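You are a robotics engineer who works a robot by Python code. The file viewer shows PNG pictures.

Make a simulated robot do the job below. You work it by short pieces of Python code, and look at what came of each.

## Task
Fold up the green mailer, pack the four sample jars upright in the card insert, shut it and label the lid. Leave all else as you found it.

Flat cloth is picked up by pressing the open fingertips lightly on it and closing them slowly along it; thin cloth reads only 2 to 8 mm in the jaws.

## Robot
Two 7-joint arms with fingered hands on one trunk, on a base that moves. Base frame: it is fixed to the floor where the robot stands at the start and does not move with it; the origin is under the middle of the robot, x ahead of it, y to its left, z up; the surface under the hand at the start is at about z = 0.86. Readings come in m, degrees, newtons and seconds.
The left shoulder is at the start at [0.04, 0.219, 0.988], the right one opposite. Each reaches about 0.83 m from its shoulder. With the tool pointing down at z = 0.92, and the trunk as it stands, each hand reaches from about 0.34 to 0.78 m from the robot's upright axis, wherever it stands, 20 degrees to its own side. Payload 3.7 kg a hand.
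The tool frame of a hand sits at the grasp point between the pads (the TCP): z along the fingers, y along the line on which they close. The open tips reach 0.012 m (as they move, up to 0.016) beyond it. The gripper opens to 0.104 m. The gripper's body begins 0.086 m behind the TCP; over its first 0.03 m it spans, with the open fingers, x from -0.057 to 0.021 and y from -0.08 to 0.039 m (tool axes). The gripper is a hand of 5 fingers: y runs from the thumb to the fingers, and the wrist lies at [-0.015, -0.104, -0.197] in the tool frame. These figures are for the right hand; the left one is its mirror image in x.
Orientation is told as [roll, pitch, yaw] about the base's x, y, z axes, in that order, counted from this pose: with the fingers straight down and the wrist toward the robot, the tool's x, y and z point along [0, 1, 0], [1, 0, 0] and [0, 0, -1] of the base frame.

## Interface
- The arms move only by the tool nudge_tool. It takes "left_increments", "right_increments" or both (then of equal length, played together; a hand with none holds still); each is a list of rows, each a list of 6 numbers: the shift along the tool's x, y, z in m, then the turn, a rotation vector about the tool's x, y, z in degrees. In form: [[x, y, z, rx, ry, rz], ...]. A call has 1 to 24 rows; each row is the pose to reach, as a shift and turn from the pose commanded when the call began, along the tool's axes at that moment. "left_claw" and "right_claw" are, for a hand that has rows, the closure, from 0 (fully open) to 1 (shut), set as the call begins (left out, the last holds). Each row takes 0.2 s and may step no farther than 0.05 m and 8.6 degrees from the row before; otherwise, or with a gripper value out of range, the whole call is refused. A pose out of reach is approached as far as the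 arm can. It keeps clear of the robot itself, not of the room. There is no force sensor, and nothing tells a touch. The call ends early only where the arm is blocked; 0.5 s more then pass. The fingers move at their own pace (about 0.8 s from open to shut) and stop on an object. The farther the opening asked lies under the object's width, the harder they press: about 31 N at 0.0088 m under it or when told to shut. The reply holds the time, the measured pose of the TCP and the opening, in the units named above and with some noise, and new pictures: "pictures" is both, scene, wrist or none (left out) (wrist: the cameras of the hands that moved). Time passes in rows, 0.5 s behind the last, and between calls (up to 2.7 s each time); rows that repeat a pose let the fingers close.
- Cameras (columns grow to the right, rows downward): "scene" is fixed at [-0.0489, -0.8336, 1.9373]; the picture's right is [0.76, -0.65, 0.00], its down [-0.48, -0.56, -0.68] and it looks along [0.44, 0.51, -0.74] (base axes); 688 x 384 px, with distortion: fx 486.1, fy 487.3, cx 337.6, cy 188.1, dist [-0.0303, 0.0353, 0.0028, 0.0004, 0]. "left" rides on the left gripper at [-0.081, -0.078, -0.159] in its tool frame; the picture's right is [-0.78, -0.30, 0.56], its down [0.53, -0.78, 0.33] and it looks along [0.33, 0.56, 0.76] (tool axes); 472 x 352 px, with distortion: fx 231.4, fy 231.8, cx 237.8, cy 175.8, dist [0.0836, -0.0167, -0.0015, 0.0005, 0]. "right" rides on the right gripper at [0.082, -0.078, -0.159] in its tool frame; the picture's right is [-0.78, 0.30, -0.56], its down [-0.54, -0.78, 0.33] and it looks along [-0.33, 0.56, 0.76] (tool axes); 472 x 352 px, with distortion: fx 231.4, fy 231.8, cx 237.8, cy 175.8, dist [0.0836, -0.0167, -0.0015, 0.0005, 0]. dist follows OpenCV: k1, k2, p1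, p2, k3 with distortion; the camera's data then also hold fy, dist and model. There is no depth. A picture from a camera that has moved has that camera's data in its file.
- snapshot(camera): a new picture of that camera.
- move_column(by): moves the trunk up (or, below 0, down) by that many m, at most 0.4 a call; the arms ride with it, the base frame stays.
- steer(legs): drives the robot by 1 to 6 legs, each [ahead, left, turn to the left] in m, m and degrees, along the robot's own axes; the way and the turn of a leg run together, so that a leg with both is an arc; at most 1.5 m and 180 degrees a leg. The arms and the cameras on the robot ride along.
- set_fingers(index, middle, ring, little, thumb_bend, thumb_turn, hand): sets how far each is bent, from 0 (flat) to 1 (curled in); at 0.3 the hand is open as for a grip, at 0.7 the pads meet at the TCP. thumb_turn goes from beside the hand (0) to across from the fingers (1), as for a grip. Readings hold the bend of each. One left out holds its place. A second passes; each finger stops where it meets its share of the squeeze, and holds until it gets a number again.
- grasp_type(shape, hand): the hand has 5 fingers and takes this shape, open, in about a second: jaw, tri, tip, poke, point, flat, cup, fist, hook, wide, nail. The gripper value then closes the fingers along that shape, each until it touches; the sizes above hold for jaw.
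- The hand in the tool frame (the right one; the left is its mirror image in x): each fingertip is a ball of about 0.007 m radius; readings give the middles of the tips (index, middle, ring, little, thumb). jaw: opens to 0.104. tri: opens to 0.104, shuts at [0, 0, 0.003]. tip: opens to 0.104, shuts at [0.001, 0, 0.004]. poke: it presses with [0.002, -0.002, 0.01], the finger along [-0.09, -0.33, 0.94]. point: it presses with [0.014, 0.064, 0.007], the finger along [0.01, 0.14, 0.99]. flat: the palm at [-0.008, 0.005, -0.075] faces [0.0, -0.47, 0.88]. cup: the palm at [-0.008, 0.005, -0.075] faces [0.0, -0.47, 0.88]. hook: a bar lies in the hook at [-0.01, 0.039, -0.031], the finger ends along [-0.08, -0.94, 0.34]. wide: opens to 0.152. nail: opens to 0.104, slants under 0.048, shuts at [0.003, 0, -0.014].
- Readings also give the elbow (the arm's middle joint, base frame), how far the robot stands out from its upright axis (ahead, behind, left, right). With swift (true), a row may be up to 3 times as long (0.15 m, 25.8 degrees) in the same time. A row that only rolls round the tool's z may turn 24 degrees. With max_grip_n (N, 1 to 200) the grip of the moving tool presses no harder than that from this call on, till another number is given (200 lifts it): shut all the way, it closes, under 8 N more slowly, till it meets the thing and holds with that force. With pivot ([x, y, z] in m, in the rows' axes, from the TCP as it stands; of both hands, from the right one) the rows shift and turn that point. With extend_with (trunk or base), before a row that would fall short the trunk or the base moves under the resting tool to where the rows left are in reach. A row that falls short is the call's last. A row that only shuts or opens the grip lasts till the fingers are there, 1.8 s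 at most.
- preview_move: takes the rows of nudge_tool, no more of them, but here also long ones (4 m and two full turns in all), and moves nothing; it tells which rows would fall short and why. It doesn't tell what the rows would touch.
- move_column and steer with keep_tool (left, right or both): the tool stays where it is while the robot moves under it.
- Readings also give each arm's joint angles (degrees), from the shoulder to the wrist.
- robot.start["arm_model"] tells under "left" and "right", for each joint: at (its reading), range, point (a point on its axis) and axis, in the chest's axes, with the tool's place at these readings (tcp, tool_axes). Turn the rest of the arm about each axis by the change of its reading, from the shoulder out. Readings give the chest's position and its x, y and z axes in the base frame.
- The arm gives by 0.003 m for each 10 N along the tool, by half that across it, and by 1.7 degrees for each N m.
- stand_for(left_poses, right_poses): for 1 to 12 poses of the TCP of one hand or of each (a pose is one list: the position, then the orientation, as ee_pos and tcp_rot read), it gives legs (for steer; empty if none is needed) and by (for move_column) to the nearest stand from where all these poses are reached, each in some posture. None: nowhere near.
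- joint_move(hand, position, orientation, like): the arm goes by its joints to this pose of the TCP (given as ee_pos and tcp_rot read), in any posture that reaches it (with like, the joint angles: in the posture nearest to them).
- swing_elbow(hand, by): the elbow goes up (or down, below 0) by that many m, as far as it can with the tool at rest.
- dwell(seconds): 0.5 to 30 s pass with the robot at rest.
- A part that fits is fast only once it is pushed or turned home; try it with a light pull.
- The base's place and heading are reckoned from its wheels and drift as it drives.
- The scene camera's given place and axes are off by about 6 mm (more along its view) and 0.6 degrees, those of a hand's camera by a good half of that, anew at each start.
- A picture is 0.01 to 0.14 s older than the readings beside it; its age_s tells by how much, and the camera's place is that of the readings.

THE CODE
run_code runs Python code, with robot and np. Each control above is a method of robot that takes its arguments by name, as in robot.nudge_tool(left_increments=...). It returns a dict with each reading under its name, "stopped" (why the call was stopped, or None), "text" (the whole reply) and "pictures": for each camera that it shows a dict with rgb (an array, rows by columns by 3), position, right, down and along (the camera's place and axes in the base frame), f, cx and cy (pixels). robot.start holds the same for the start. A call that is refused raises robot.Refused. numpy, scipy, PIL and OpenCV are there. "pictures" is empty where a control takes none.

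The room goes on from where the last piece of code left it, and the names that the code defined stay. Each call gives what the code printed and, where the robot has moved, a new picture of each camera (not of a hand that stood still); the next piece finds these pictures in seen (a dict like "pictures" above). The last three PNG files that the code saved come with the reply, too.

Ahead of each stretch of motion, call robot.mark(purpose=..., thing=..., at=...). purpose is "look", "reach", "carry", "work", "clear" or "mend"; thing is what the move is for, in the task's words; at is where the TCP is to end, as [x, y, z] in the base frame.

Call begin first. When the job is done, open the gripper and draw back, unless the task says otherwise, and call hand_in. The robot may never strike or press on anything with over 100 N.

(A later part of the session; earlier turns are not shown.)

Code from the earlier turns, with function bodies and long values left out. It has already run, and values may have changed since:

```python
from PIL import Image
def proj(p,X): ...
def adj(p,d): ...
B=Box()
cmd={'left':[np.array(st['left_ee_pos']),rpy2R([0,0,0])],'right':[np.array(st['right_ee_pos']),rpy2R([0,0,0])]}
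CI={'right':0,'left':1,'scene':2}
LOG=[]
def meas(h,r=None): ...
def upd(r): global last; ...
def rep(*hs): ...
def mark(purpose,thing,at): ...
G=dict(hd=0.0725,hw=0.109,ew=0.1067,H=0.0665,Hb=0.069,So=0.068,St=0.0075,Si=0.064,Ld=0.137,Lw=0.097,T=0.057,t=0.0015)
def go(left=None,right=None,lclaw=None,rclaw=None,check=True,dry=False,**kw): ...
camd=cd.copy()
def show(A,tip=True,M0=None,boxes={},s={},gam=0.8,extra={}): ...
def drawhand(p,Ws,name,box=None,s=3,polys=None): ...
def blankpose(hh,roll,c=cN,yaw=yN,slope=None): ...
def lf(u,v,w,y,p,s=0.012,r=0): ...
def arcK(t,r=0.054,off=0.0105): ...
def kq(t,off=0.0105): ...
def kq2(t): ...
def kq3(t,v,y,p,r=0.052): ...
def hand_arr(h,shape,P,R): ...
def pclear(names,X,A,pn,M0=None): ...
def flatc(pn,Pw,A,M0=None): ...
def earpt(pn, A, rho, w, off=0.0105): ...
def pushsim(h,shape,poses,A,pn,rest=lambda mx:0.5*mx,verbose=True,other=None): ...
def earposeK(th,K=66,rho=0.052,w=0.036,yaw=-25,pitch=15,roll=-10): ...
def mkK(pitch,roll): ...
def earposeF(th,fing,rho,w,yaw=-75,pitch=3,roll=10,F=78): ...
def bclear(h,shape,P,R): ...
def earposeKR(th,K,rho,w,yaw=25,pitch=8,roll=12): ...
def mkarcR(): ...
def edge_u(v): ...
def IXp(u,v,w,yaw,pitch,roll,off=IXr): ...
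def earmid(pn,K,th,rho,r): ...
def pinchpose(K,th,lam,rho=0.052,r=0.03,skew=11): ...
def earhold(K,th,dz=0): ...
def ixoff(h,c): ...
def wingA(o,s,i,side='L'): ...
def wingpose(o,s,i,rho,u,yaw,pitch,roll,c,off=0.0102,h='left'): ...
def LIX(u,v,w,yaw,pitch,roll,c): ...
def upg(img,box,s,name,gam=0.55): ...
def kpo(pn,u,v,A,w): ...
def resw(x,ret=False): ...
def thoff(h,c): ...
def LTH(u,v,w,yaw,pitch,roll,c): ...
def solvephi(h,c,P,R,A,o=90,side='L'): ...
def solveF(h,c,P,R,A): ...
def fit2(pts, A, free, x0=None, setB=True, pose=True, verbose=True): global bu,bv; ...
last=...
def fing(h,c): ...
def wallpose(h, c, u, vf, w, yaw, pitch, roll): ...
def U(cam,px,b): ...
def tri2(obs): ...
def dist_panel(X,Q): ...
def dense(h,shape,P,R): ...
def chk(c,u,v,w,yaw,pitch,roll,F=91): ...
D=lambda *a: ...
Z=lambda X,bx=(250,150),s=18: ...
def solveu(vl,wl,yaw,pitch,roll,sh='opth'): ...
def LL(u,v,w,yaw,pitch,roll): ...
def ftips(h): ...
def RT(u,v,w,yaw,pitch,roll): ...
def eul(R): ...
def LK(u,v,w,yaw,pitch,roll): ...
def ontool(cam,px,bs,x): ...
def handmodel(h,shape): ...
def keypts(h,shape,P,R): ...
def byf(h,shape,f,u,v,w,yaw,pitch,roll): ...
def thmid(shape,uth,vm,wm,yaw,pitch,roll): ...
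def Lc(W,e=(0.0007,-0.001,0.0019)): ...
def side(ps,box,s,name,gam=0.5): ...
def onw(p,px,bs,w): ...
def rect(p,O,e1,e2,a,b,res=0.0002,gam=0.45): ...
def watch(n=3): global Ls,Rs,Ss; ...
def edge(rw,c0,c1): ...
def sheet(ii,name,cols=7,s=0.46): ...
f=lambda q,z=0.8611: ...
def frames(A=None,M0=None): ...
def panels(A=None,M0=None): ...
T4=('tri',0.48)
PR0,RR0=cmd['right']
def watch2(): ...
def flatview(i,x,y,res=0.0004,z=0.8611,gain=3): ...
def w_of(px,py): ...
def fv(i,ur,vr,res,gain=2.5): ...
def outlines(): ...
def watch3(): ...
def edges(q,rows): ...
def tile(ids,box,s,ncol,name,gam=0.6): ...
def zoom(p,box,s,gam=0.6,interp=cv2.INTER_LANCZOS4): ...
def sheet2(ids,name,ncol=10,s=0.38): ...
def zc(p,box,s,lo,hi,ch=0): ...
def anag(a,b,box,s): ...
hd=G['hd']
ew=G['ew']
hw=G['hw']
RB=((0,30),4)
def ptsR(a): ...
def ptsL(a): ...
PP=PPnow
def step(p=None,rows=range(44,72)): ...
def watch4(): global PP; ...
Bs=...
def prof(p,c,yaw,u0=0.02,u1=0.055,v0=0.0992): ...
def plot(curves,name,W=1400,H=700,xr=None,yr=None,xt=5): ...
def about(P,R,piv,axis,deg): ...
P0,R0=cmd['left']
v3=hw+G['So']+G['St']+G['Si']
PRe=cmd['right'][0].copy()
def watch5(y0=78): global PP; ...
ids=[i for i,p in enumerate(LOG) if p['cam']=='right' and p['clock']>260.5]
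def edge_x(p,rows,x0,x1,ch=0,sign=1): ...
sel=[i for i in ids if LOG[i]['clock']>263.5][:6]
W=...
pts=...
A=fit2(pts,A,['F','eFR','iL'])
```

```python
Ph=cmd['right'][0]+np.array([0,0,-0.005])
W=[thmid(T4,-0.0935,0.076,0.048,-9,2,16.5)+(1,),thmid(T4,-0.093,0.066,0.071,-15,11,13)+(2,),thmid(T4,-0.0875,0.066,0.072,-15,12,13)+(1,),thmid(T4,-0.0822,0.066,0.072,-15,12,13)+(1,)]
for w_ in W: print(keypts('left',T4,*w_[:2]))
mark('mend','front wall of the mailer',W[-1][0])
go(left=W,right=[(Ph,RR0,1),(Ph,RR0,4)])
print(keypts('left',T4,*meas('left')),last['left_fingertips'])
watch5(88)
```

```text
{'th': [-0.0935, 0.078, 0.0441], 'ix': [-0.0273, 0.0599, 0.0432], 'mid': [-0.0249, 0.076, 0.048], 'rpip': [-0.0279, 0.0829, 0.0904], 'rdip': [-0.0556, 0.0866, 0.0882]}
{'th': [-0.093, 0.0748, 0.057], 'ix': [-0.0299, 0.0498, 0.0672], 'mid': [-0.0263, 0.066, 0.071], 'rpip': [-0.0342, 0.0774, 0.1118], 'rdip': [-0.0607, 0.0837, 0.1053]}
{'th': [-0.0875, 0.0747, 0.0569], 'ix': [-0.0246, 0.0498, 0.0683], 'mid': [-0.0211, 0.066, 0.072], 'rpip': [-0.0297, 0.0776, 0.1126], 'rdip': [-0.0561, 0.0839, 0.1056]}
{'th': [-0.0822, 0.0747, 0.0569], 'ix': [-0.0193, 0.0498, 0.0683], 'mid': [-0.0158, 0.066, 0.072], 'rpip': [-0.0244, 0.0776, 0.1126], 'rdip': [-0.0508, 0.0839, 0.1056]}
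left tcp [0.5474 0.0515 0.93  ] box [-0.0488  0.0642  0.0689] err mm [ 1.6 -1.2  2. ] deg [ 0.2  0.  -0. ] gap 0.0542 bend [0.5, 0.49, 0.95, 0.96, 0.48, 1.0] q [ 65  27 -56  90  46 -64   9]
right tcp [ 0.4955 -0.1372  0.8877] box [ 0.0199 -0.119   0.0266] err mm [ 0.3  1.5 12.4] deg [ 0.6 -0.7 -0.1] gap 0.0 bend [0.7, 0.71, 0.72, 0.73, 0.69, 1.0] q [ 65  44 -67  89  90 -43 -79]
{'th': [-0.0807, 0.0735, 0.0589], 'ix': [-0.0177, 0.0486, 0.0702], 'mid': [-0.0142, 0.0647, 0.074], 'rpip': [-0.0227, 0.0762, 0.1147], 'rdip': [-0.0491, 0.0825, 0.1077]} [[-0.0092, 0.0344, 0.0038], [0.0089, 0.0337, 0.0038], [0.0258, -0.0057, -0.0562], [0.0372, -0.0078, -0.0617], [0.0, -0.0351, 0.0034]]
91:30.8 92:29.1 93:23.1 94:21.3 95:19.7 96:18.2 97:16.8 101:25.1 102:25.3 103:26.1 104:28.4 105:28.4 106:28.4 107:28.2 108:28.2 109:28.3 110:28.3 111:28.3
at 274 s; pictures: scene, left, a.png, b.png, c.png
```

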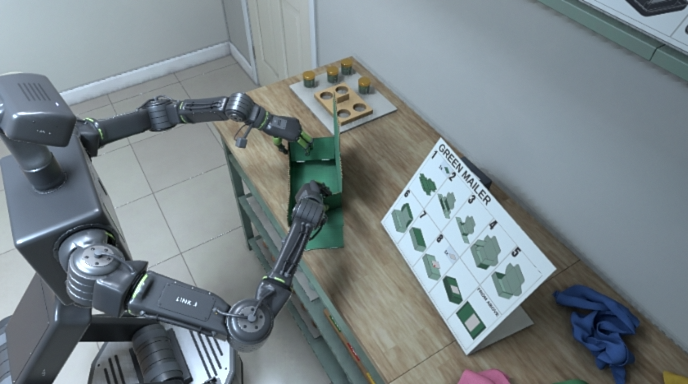

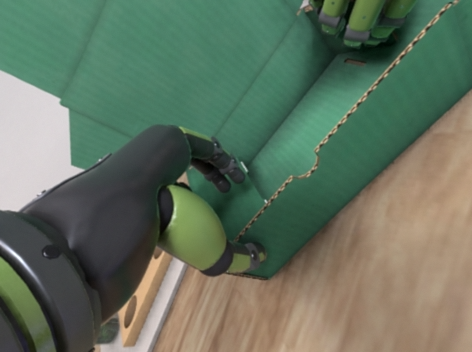

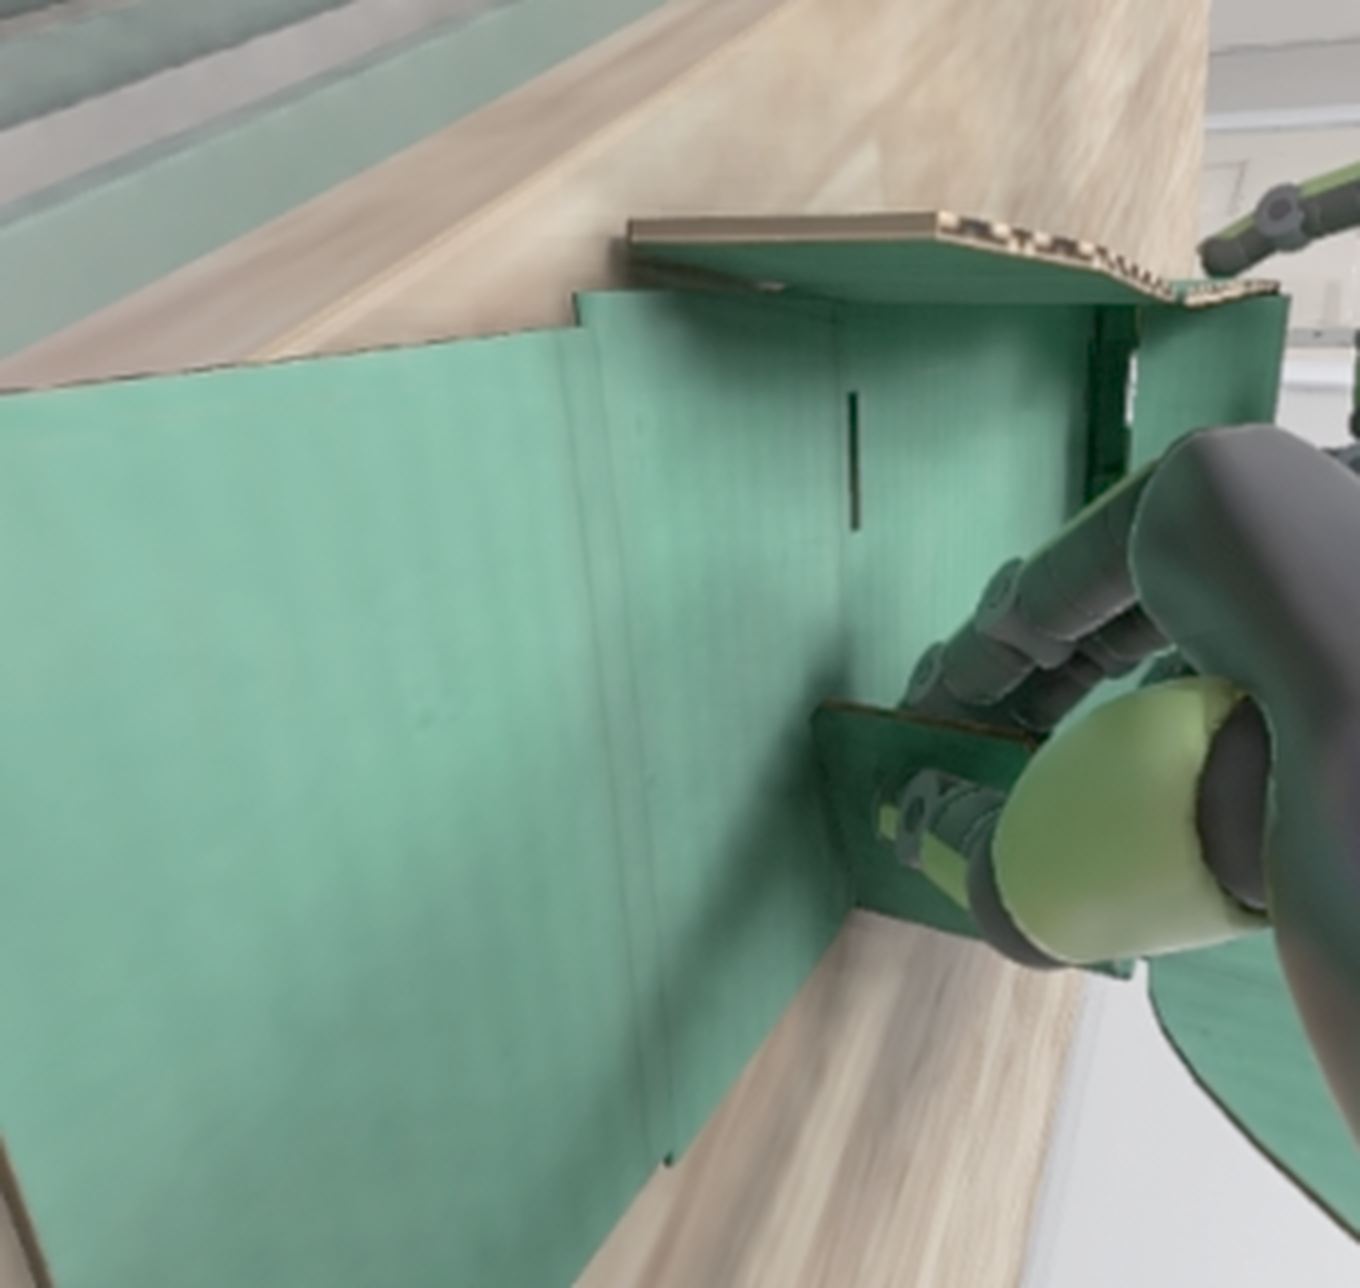

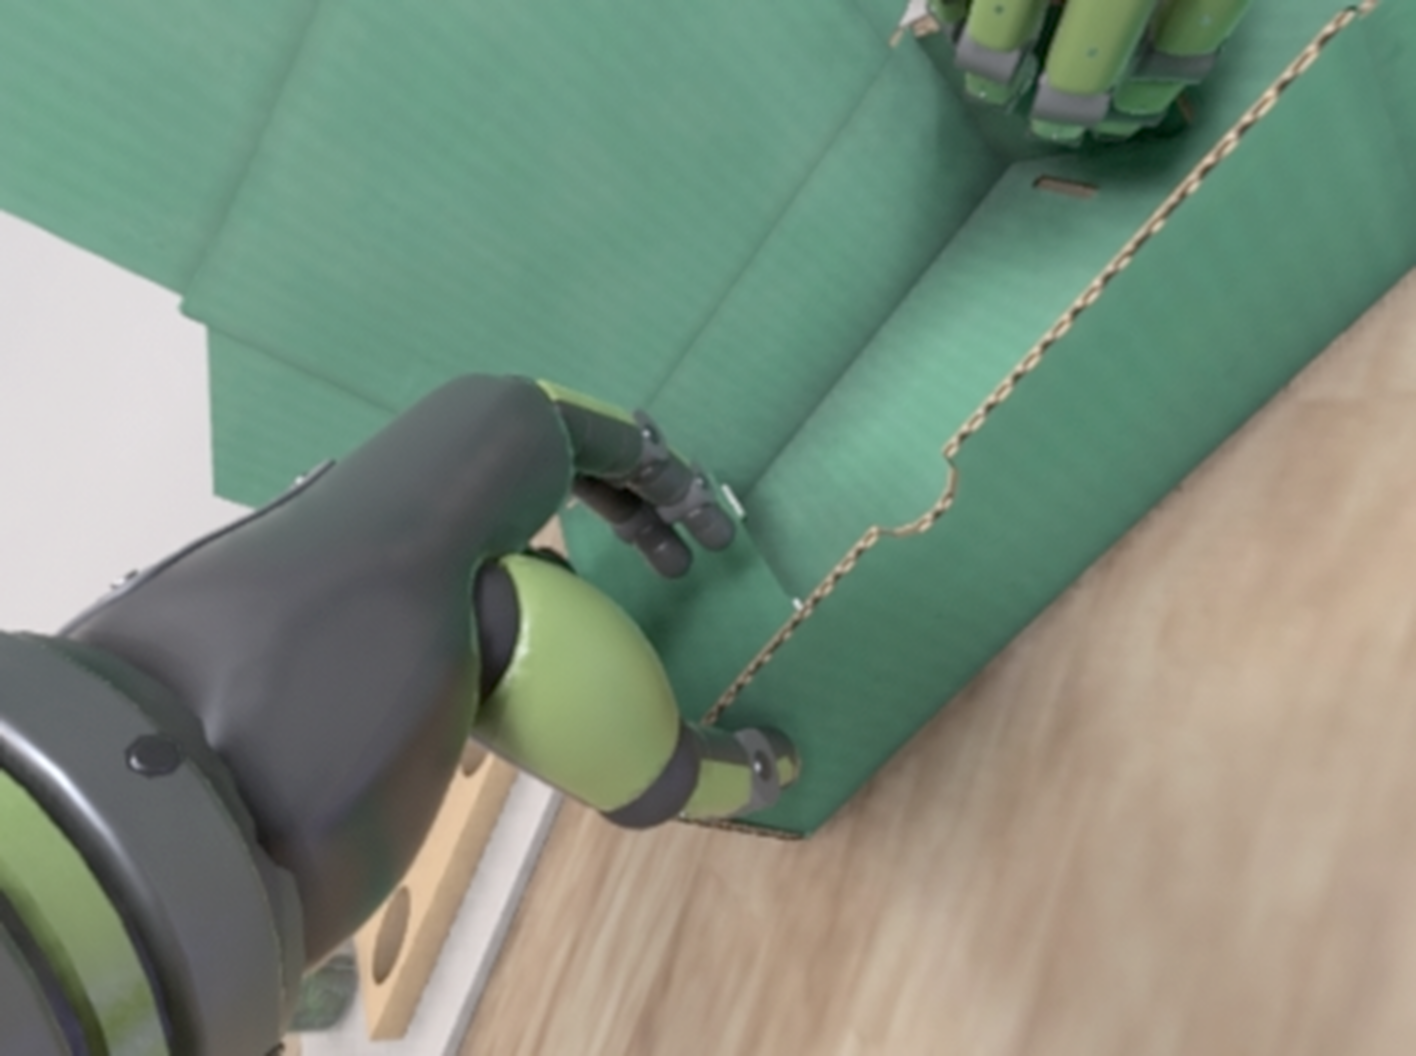

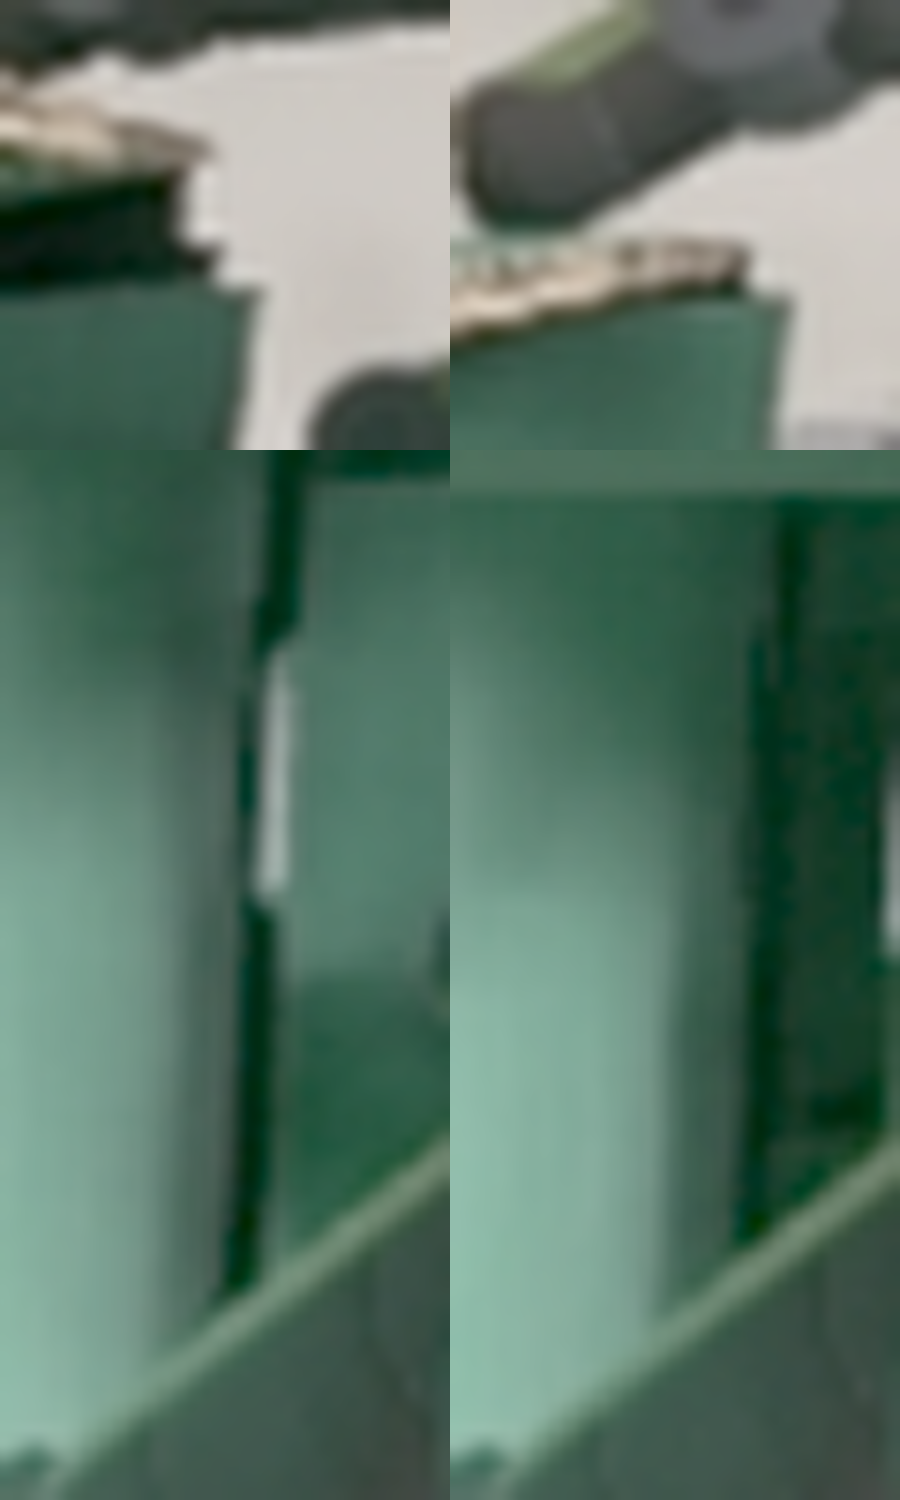

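```python
uth=-0.0825
W=[thmid(T4,uth,0.0755,0.058,-12,7,15)+(1,),thmid(T4,uth,0.086,0.049,-10,2,16.5)+(1,),thmid(T4,uth,0.0955,0.043,-9,-1,17.3)+(1,),thmid(T4,uth,0.0982,0.040,-9,-1,17.5)+(1,)]
mark('work','left inner wall of the mailer',W[-1][0])
go(left=W)
print(keypts('left',T4,*meas('left')),last['left_fingertips']); rep('right')
watch5(88)
```

```text
left tcp [0.5655 0.0714 0.9074] box [-0.0458  0.091   0.0463] err mm [ 2.6 -3.   4.5] deg [-0.  -0.2 -0.4] gap 0.053 bend [0.5, 0.48, 0.95, 0.96, 0.5, 1.0] q [ 70  21 -61  78  44 -74   8]
{'th': [-0.0798, 0.0975, 0.0439], 'ix': [-0.0138, 0.079, 0.0396], 'mid': [-0.0111, 0.095, 0.0447], 'rpip': [-0.0121, 0.1008, 0.0874], 'rdip': [-0.0399, 0.1048, 0.0865]} [[-0.0092, 0.0344, 0.0038], [0.008, 0.0349, 0.0039], [0.0258, -0.0057, -0.0562], [0.0372, -0.0078, -0.0617], [0.0002, -0.034, 0.0033]]
right tcp [ 0.4955 -0.1374  0.8877] box [ 0.02   -0.1192  0.0266] err mm [ 0.4  1.4 12.4] deg [ 0.6 -0.7  0. ] gap 0.0 bend [0.7, 0.71, 0.72, 0.72, 0.69, 1.0] q [ 65  44 -67  89  90 -43 -79]
95:27.3 96:19.7 102:19.3 103:20.0 104:20.0 105:20.8 106:22.9 107:22.9 108:22.9 109:23.0 110:23.0 111:23.0
at 275 s; pictures: scene, left, a.png, b.png, c.png
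```

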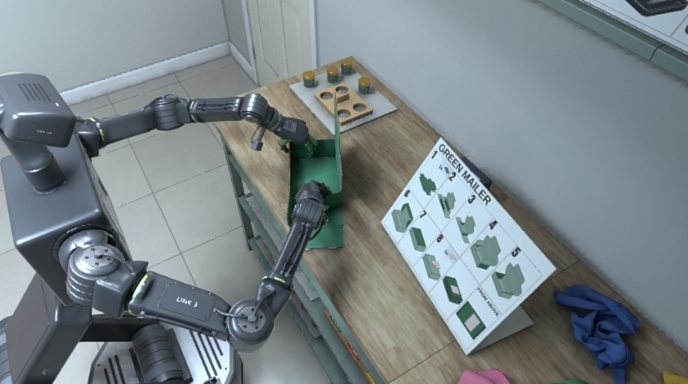

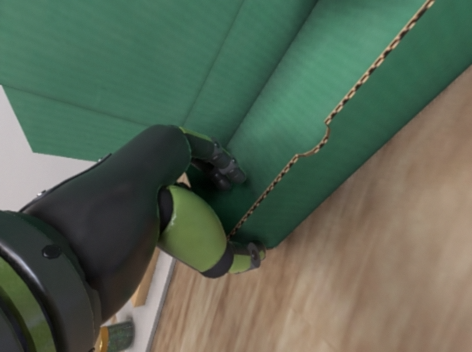

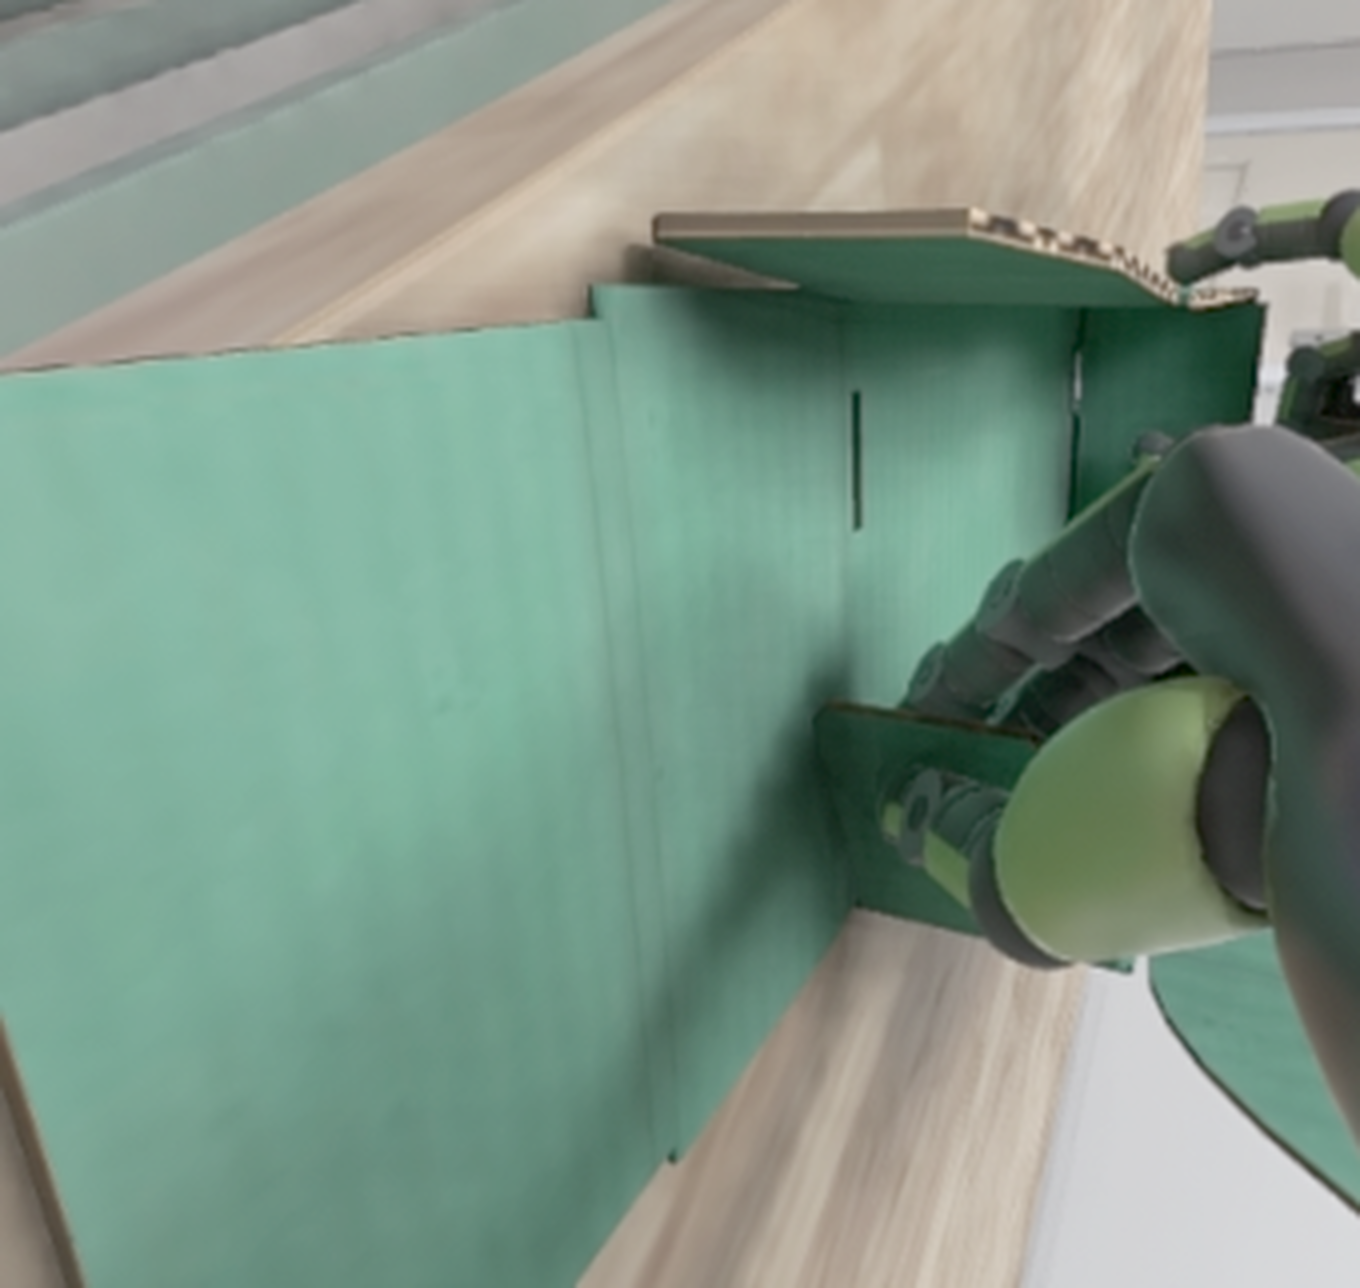

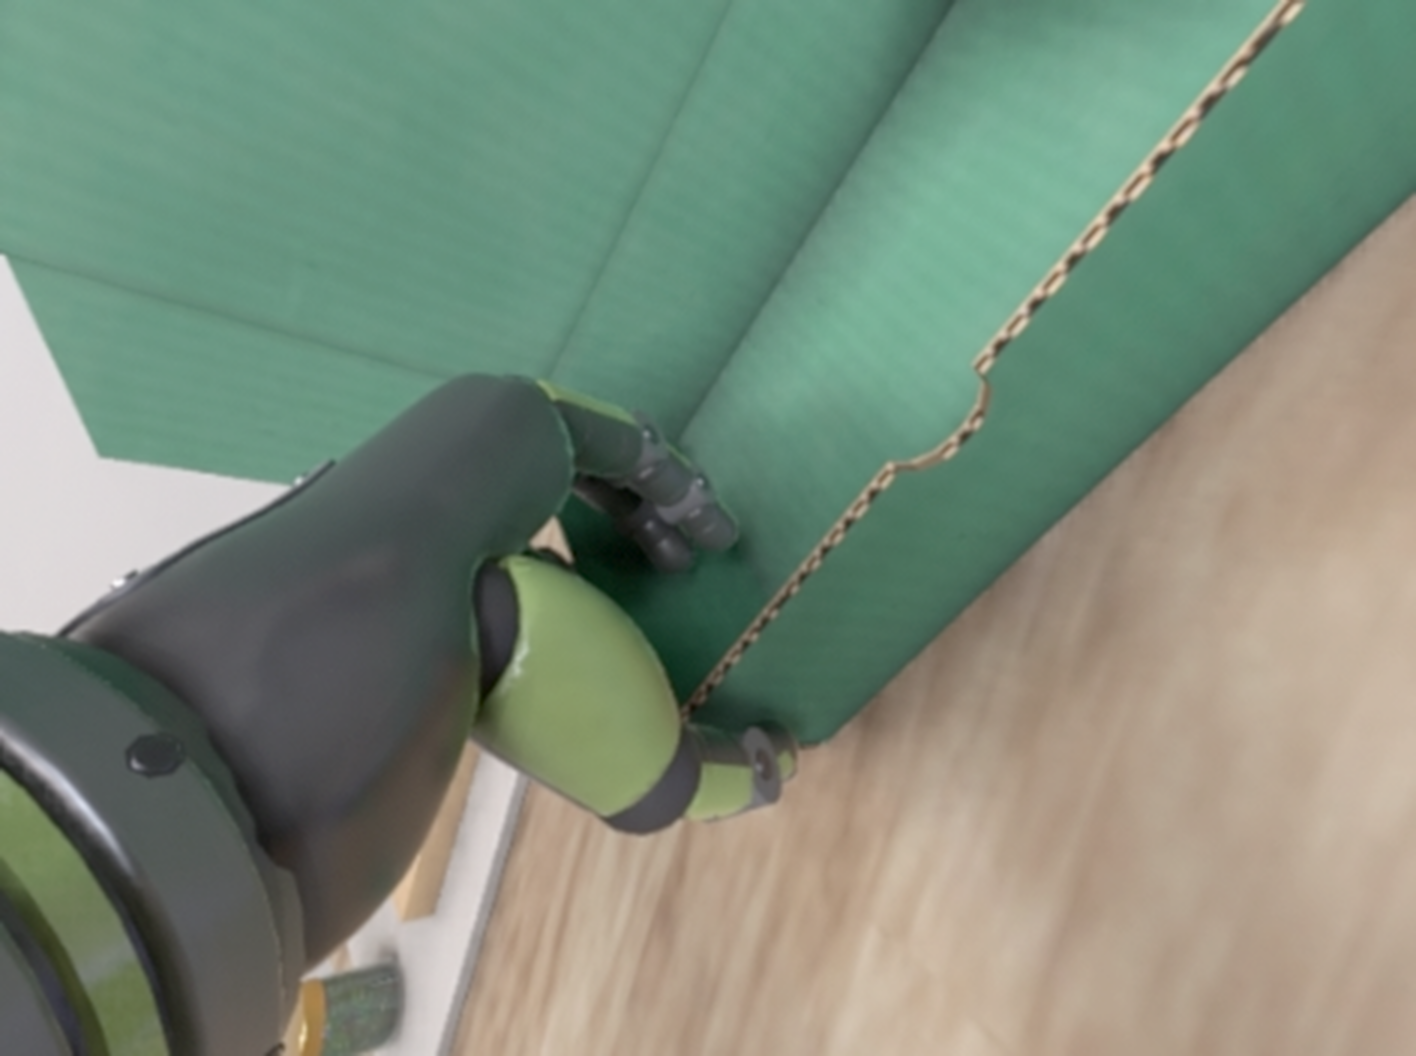

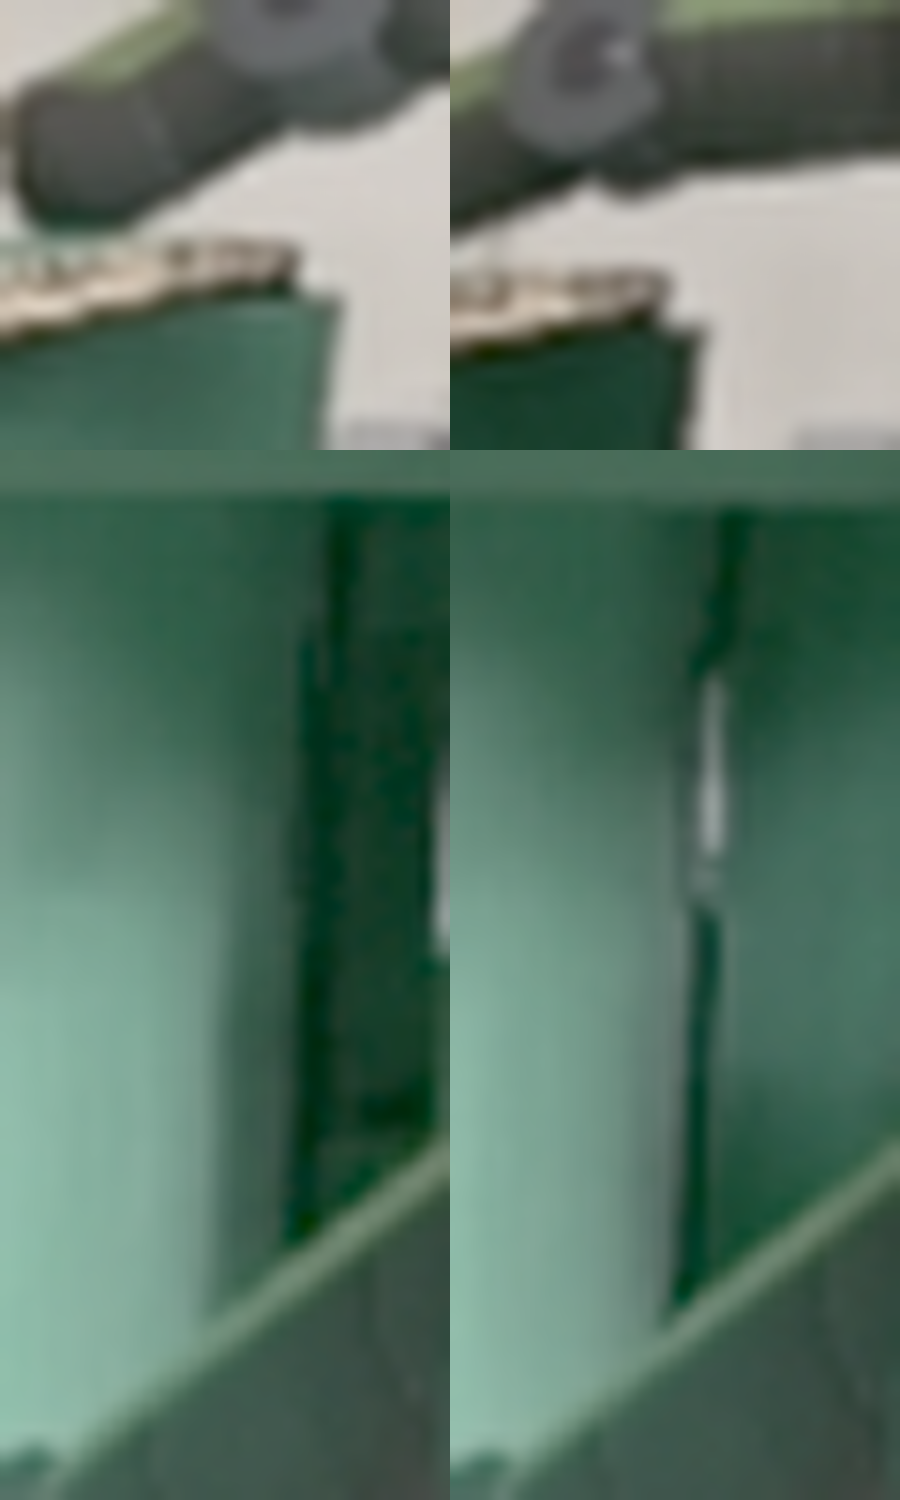

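```python
pts=ptsR([(1066,238),(1256,289),(654,214),(968,209),(591,286),(673,1163),(858,907),(1180,230)])[1:-1]+ptsL([(974,366),(886,463)])+[('right','iL',-0.0678,v3-G['Si'],-0.003,(1265,304),RB),('right','base',-0.053,-0.0982,0,(861,390),RB),('right','base',-0.023,-0.0982,0,(862,528),RB),('left','F',-hd,ew,-0.003,(826,741))]
A.update(sL=70,iL=110,F=89)
A=fit2(pts,A,['F','eFR'])
print('now',keypts('left',T4,*meas('left'))); print(eul(cmd['left'][1]),keypts('left',T4,*cmd['left']),eul(cmd['right'][1]))
show(A,gam=0.7,boxes={'right':(180,40,370,210),'left':(160,100,350,280)},s={'right':6,'left':6})
Bs['now3']=(B.c.copy(),B.yaw)
ww,g=prof(LOG[-1],*Bs['now3'],u0=0.035,u1=0.058); G_=g[:,1]; d=np.gradient(G_); print(ww[np.argmin(d*(ww<0.012)*(ww>-0.008))],ww[np.argmax(d*(ww>0.06))])
```

```text
d [2.1 1.4] -0.6 {'F': np.float64(88.0), 'eFR': np.float64(-6.9)} res [1.1 3.8 1.6 4.4 3.6 1.7 1.4 1.4 1.  1.5 1.7 3.6] B [ 0.5512 -0.0277  0.8611] -36.53
now {'th': [-0.0816, 0.0943, 0.0439], 'ix': [-0.0155, 0.0765, 0.0396], 'mid': [-0.0129, 0.0925, 0.0447], 'rpip': [-0.014, 0.0984, 0.0874], 'rdip': [-0.0418, 0.102, 0.0865]}
[-8.4 -1.  17.5] {'th': [-0.0843, 0.097, 0.0395], 'ix': [-0.0181, 0.0797, 0.0349], 'mid': [-0.0156, 0.0957, 0.04], 'rpip': [-0.0166, 0.1015, 0.0827], 'rdip': [-0.0444, 0.105, 0.0819]} [124.7  -0.  -42. ]
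0.00039999999999987615 0.07439999999999942
at 275 s; pictures: a.png, b.png, c.png
```

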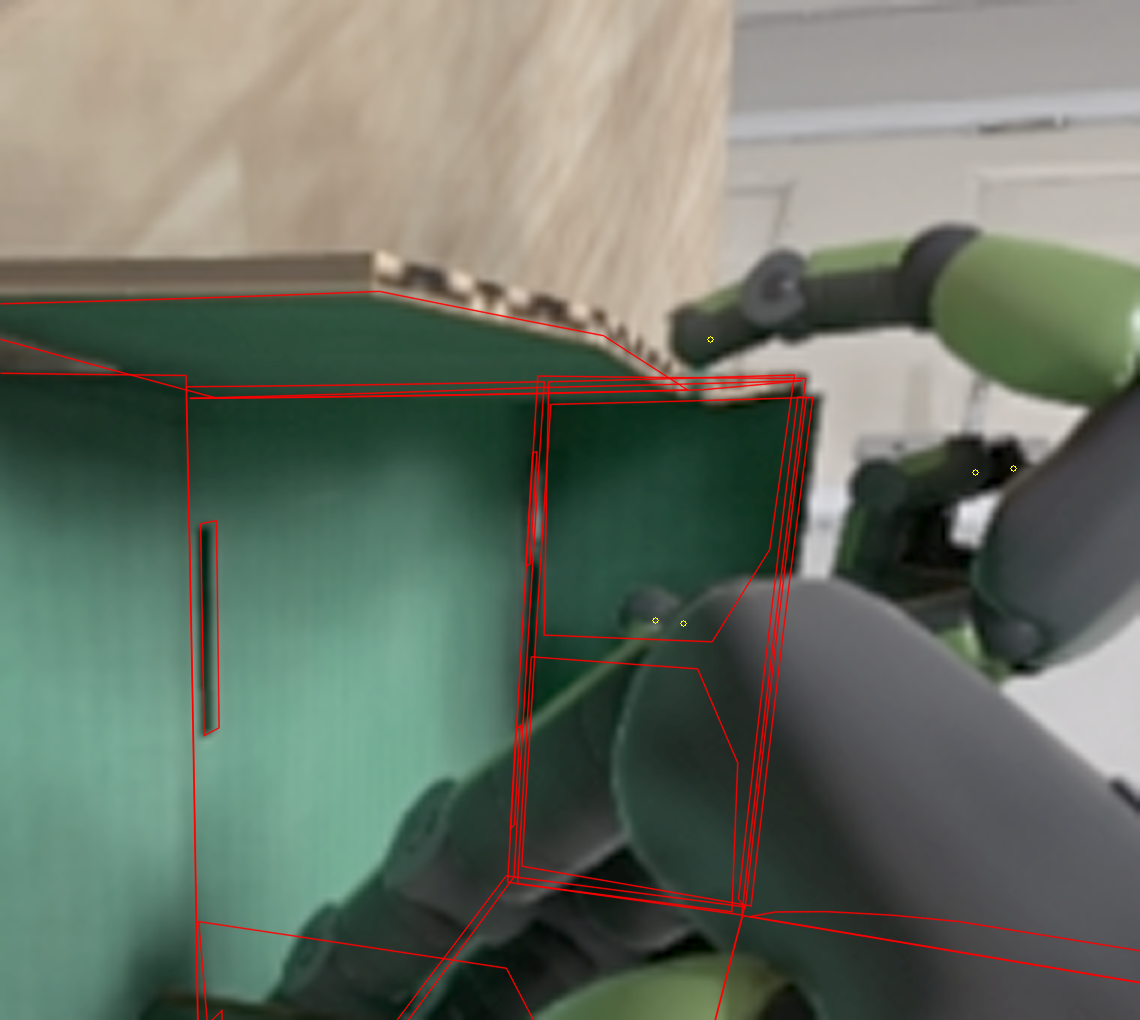

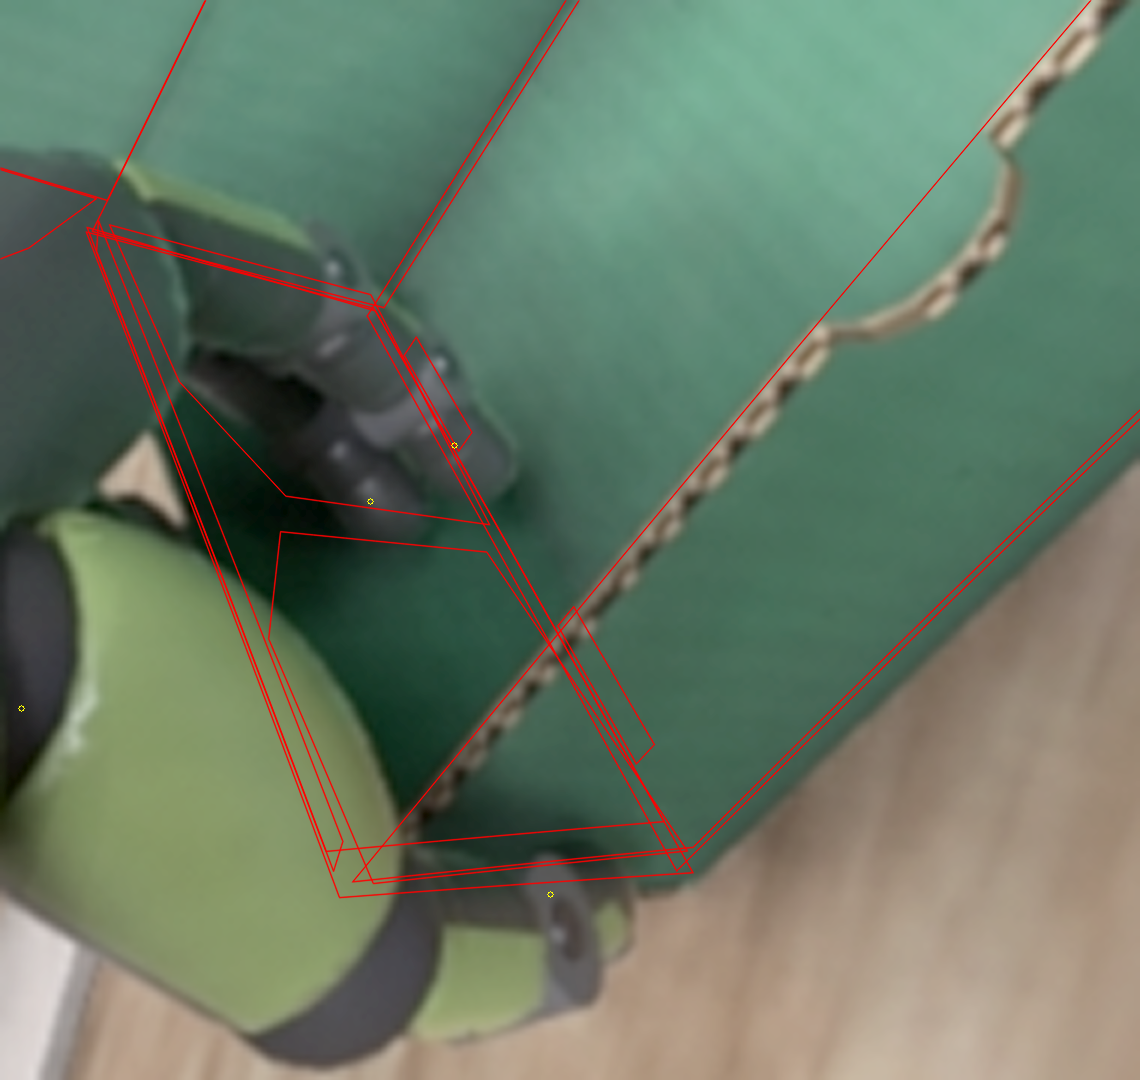

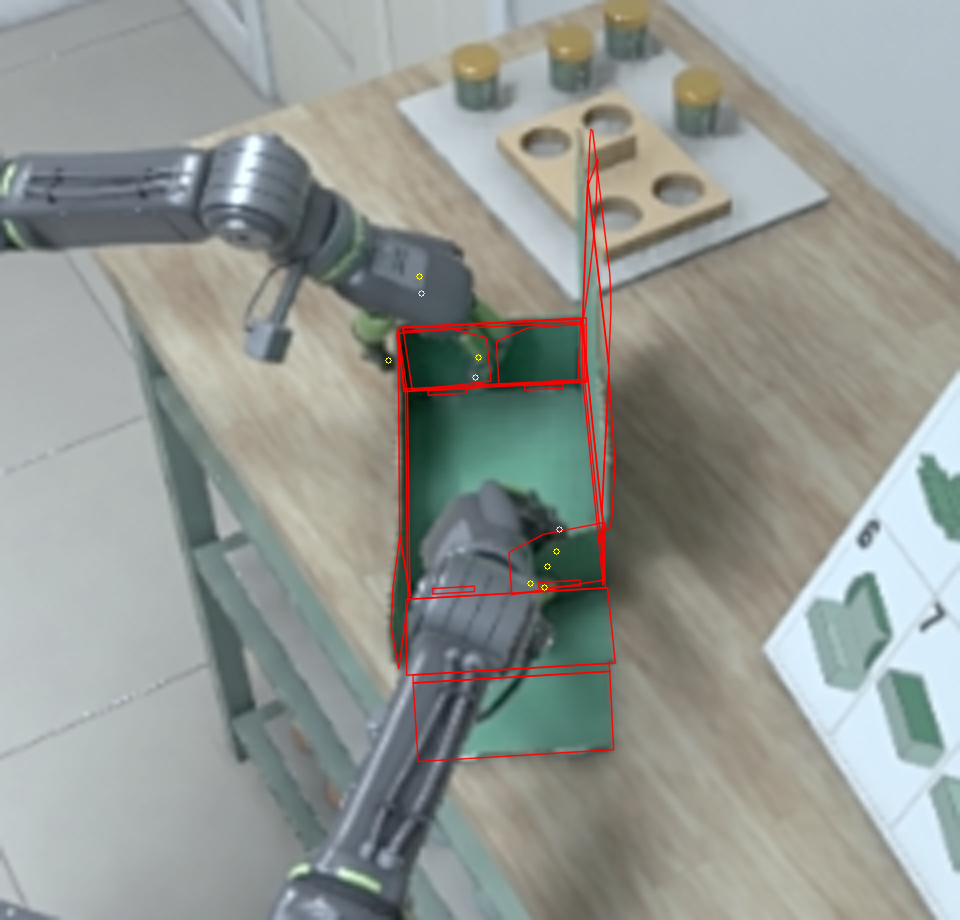

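```python
r=upd(robot.snapshot(camera='left')); rep(); print(keypts('left',T4,*meas('left')))
P0,R0=cmd['left']
W=[(P0+D(0,0,-0.006),R0,1),(P0+D(-0.0004,0.0005,-0.0135),R0,1),(P0+D(-0.0004,0.0005,-0.0135),R0,1),(P0+D(-0.0004,0.0005,-0.0135),R0,1)]
PRe=cmd['right'][0].copy(); PRe[2]=0.8611+0.0315
mark('work','left inner wall of the mailer',W[-1][0])
go(left=W,right=[(cmd['right'][0],RR0,2),(PRe,RR0,2)])
print(keypts('left',T4,*meas('left')),last['left_fingertips'])
watch5(88)
```

```text
Traceback (most recent call last):
  File "code256", line 1, in <module>
    r=upd(robot.snapshot(camera='left')); rep(); print(keypts('left',T4,*meas('left')))
                                          ~~~^^
  File "code10", line 19, in rep
    P,R=meas(h);P0,R0_=cmd[h]
        ~~~~^^^
  File "code10", line 7, in meas
    r=r or last; return np.array(r[h+'_ee_pos']),rpy2R(r[h+'_tcp_rot'])
                                 ~^^^^^^^^^^^^^
KeyError: 'left_ee_pos'
at 275 s; pictures: none, as the robot has not moved
```

```python
print(list(last.keys()))
P0,R0=cmd['left']
W=[(P0+D(0,0,-0.006),R0,1),(P0+D(-0.0004,0.0005,-0.0135),R0,1),(P0+D(-0.0004,0.0005,-0.0135),R0,1),(P0+D(-0.0004,0.0005,-0.0135),R0,1)]
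PRe=cmd['right'][0].copy(); PRe[2]=0.8611+0.0315
mark('work','left inner wall of the mailer',W[-1][0])
go(left=W,right=[(cmd['right'][0],RR0,2),(PRe,RR0,2)])
print(keypts('left',T4,*meas('left')),last['left_fingertips'])
watch5(88)
```

```text
['stopped', 'text', 'taken', 'pictures']
left tcp [0.5671 0.0716 0.8976] box [-0.0464  0.0892  0.0365] err mm [ 4.2 -2.4  8.2] deg [ 0.3 -1.1 -0.4] gap 0.0526 bend [0.5, 0.5, 0.95, 0.96, 0.5, 1.0] q [ 69  21 -61  79  42 -73   8]
right tcp [ 0.4957 -0.1385  0.8927] box [ 0.0213 -0.1221  0.0316] err mm [1.2 0.6 0.1] deg [-0.4  0.1 -0.1] gap 0.0 bend [0.7, 0.71, 0.71, 0.72, 0.69, 1.0] q [ 66  44 -67  89  90 -45 -78]
{'th': [-0.0804, 0.0954, 0.0336], 'ix': [-0.0142, 0.0776, 0.0302], 'mid': [-0.0117, 0.0936, 0.0354], 'rpip': [-0.0135, 0.0992, 0.0781], 'rdip': [-0.0412, 0.1028, 0.0769]} [[-0.0092, 0.0344, 0.0038], [0.0092, 0.033, 0.0034], [0.0258, -0.0057, -0.0562], [0.0372, -0.0078, -0.0617], [-0.0006, -0.0348, 0.0024]]
95:21.6 102:17.3 103:18.5 104:18.7 105:19.1 106:20.0 107:20.1 108:20.2 109:20.2 110:20.2 111:20.2
at 277 s; pictures: scene, right, left, a.png, b.png, c.png
```

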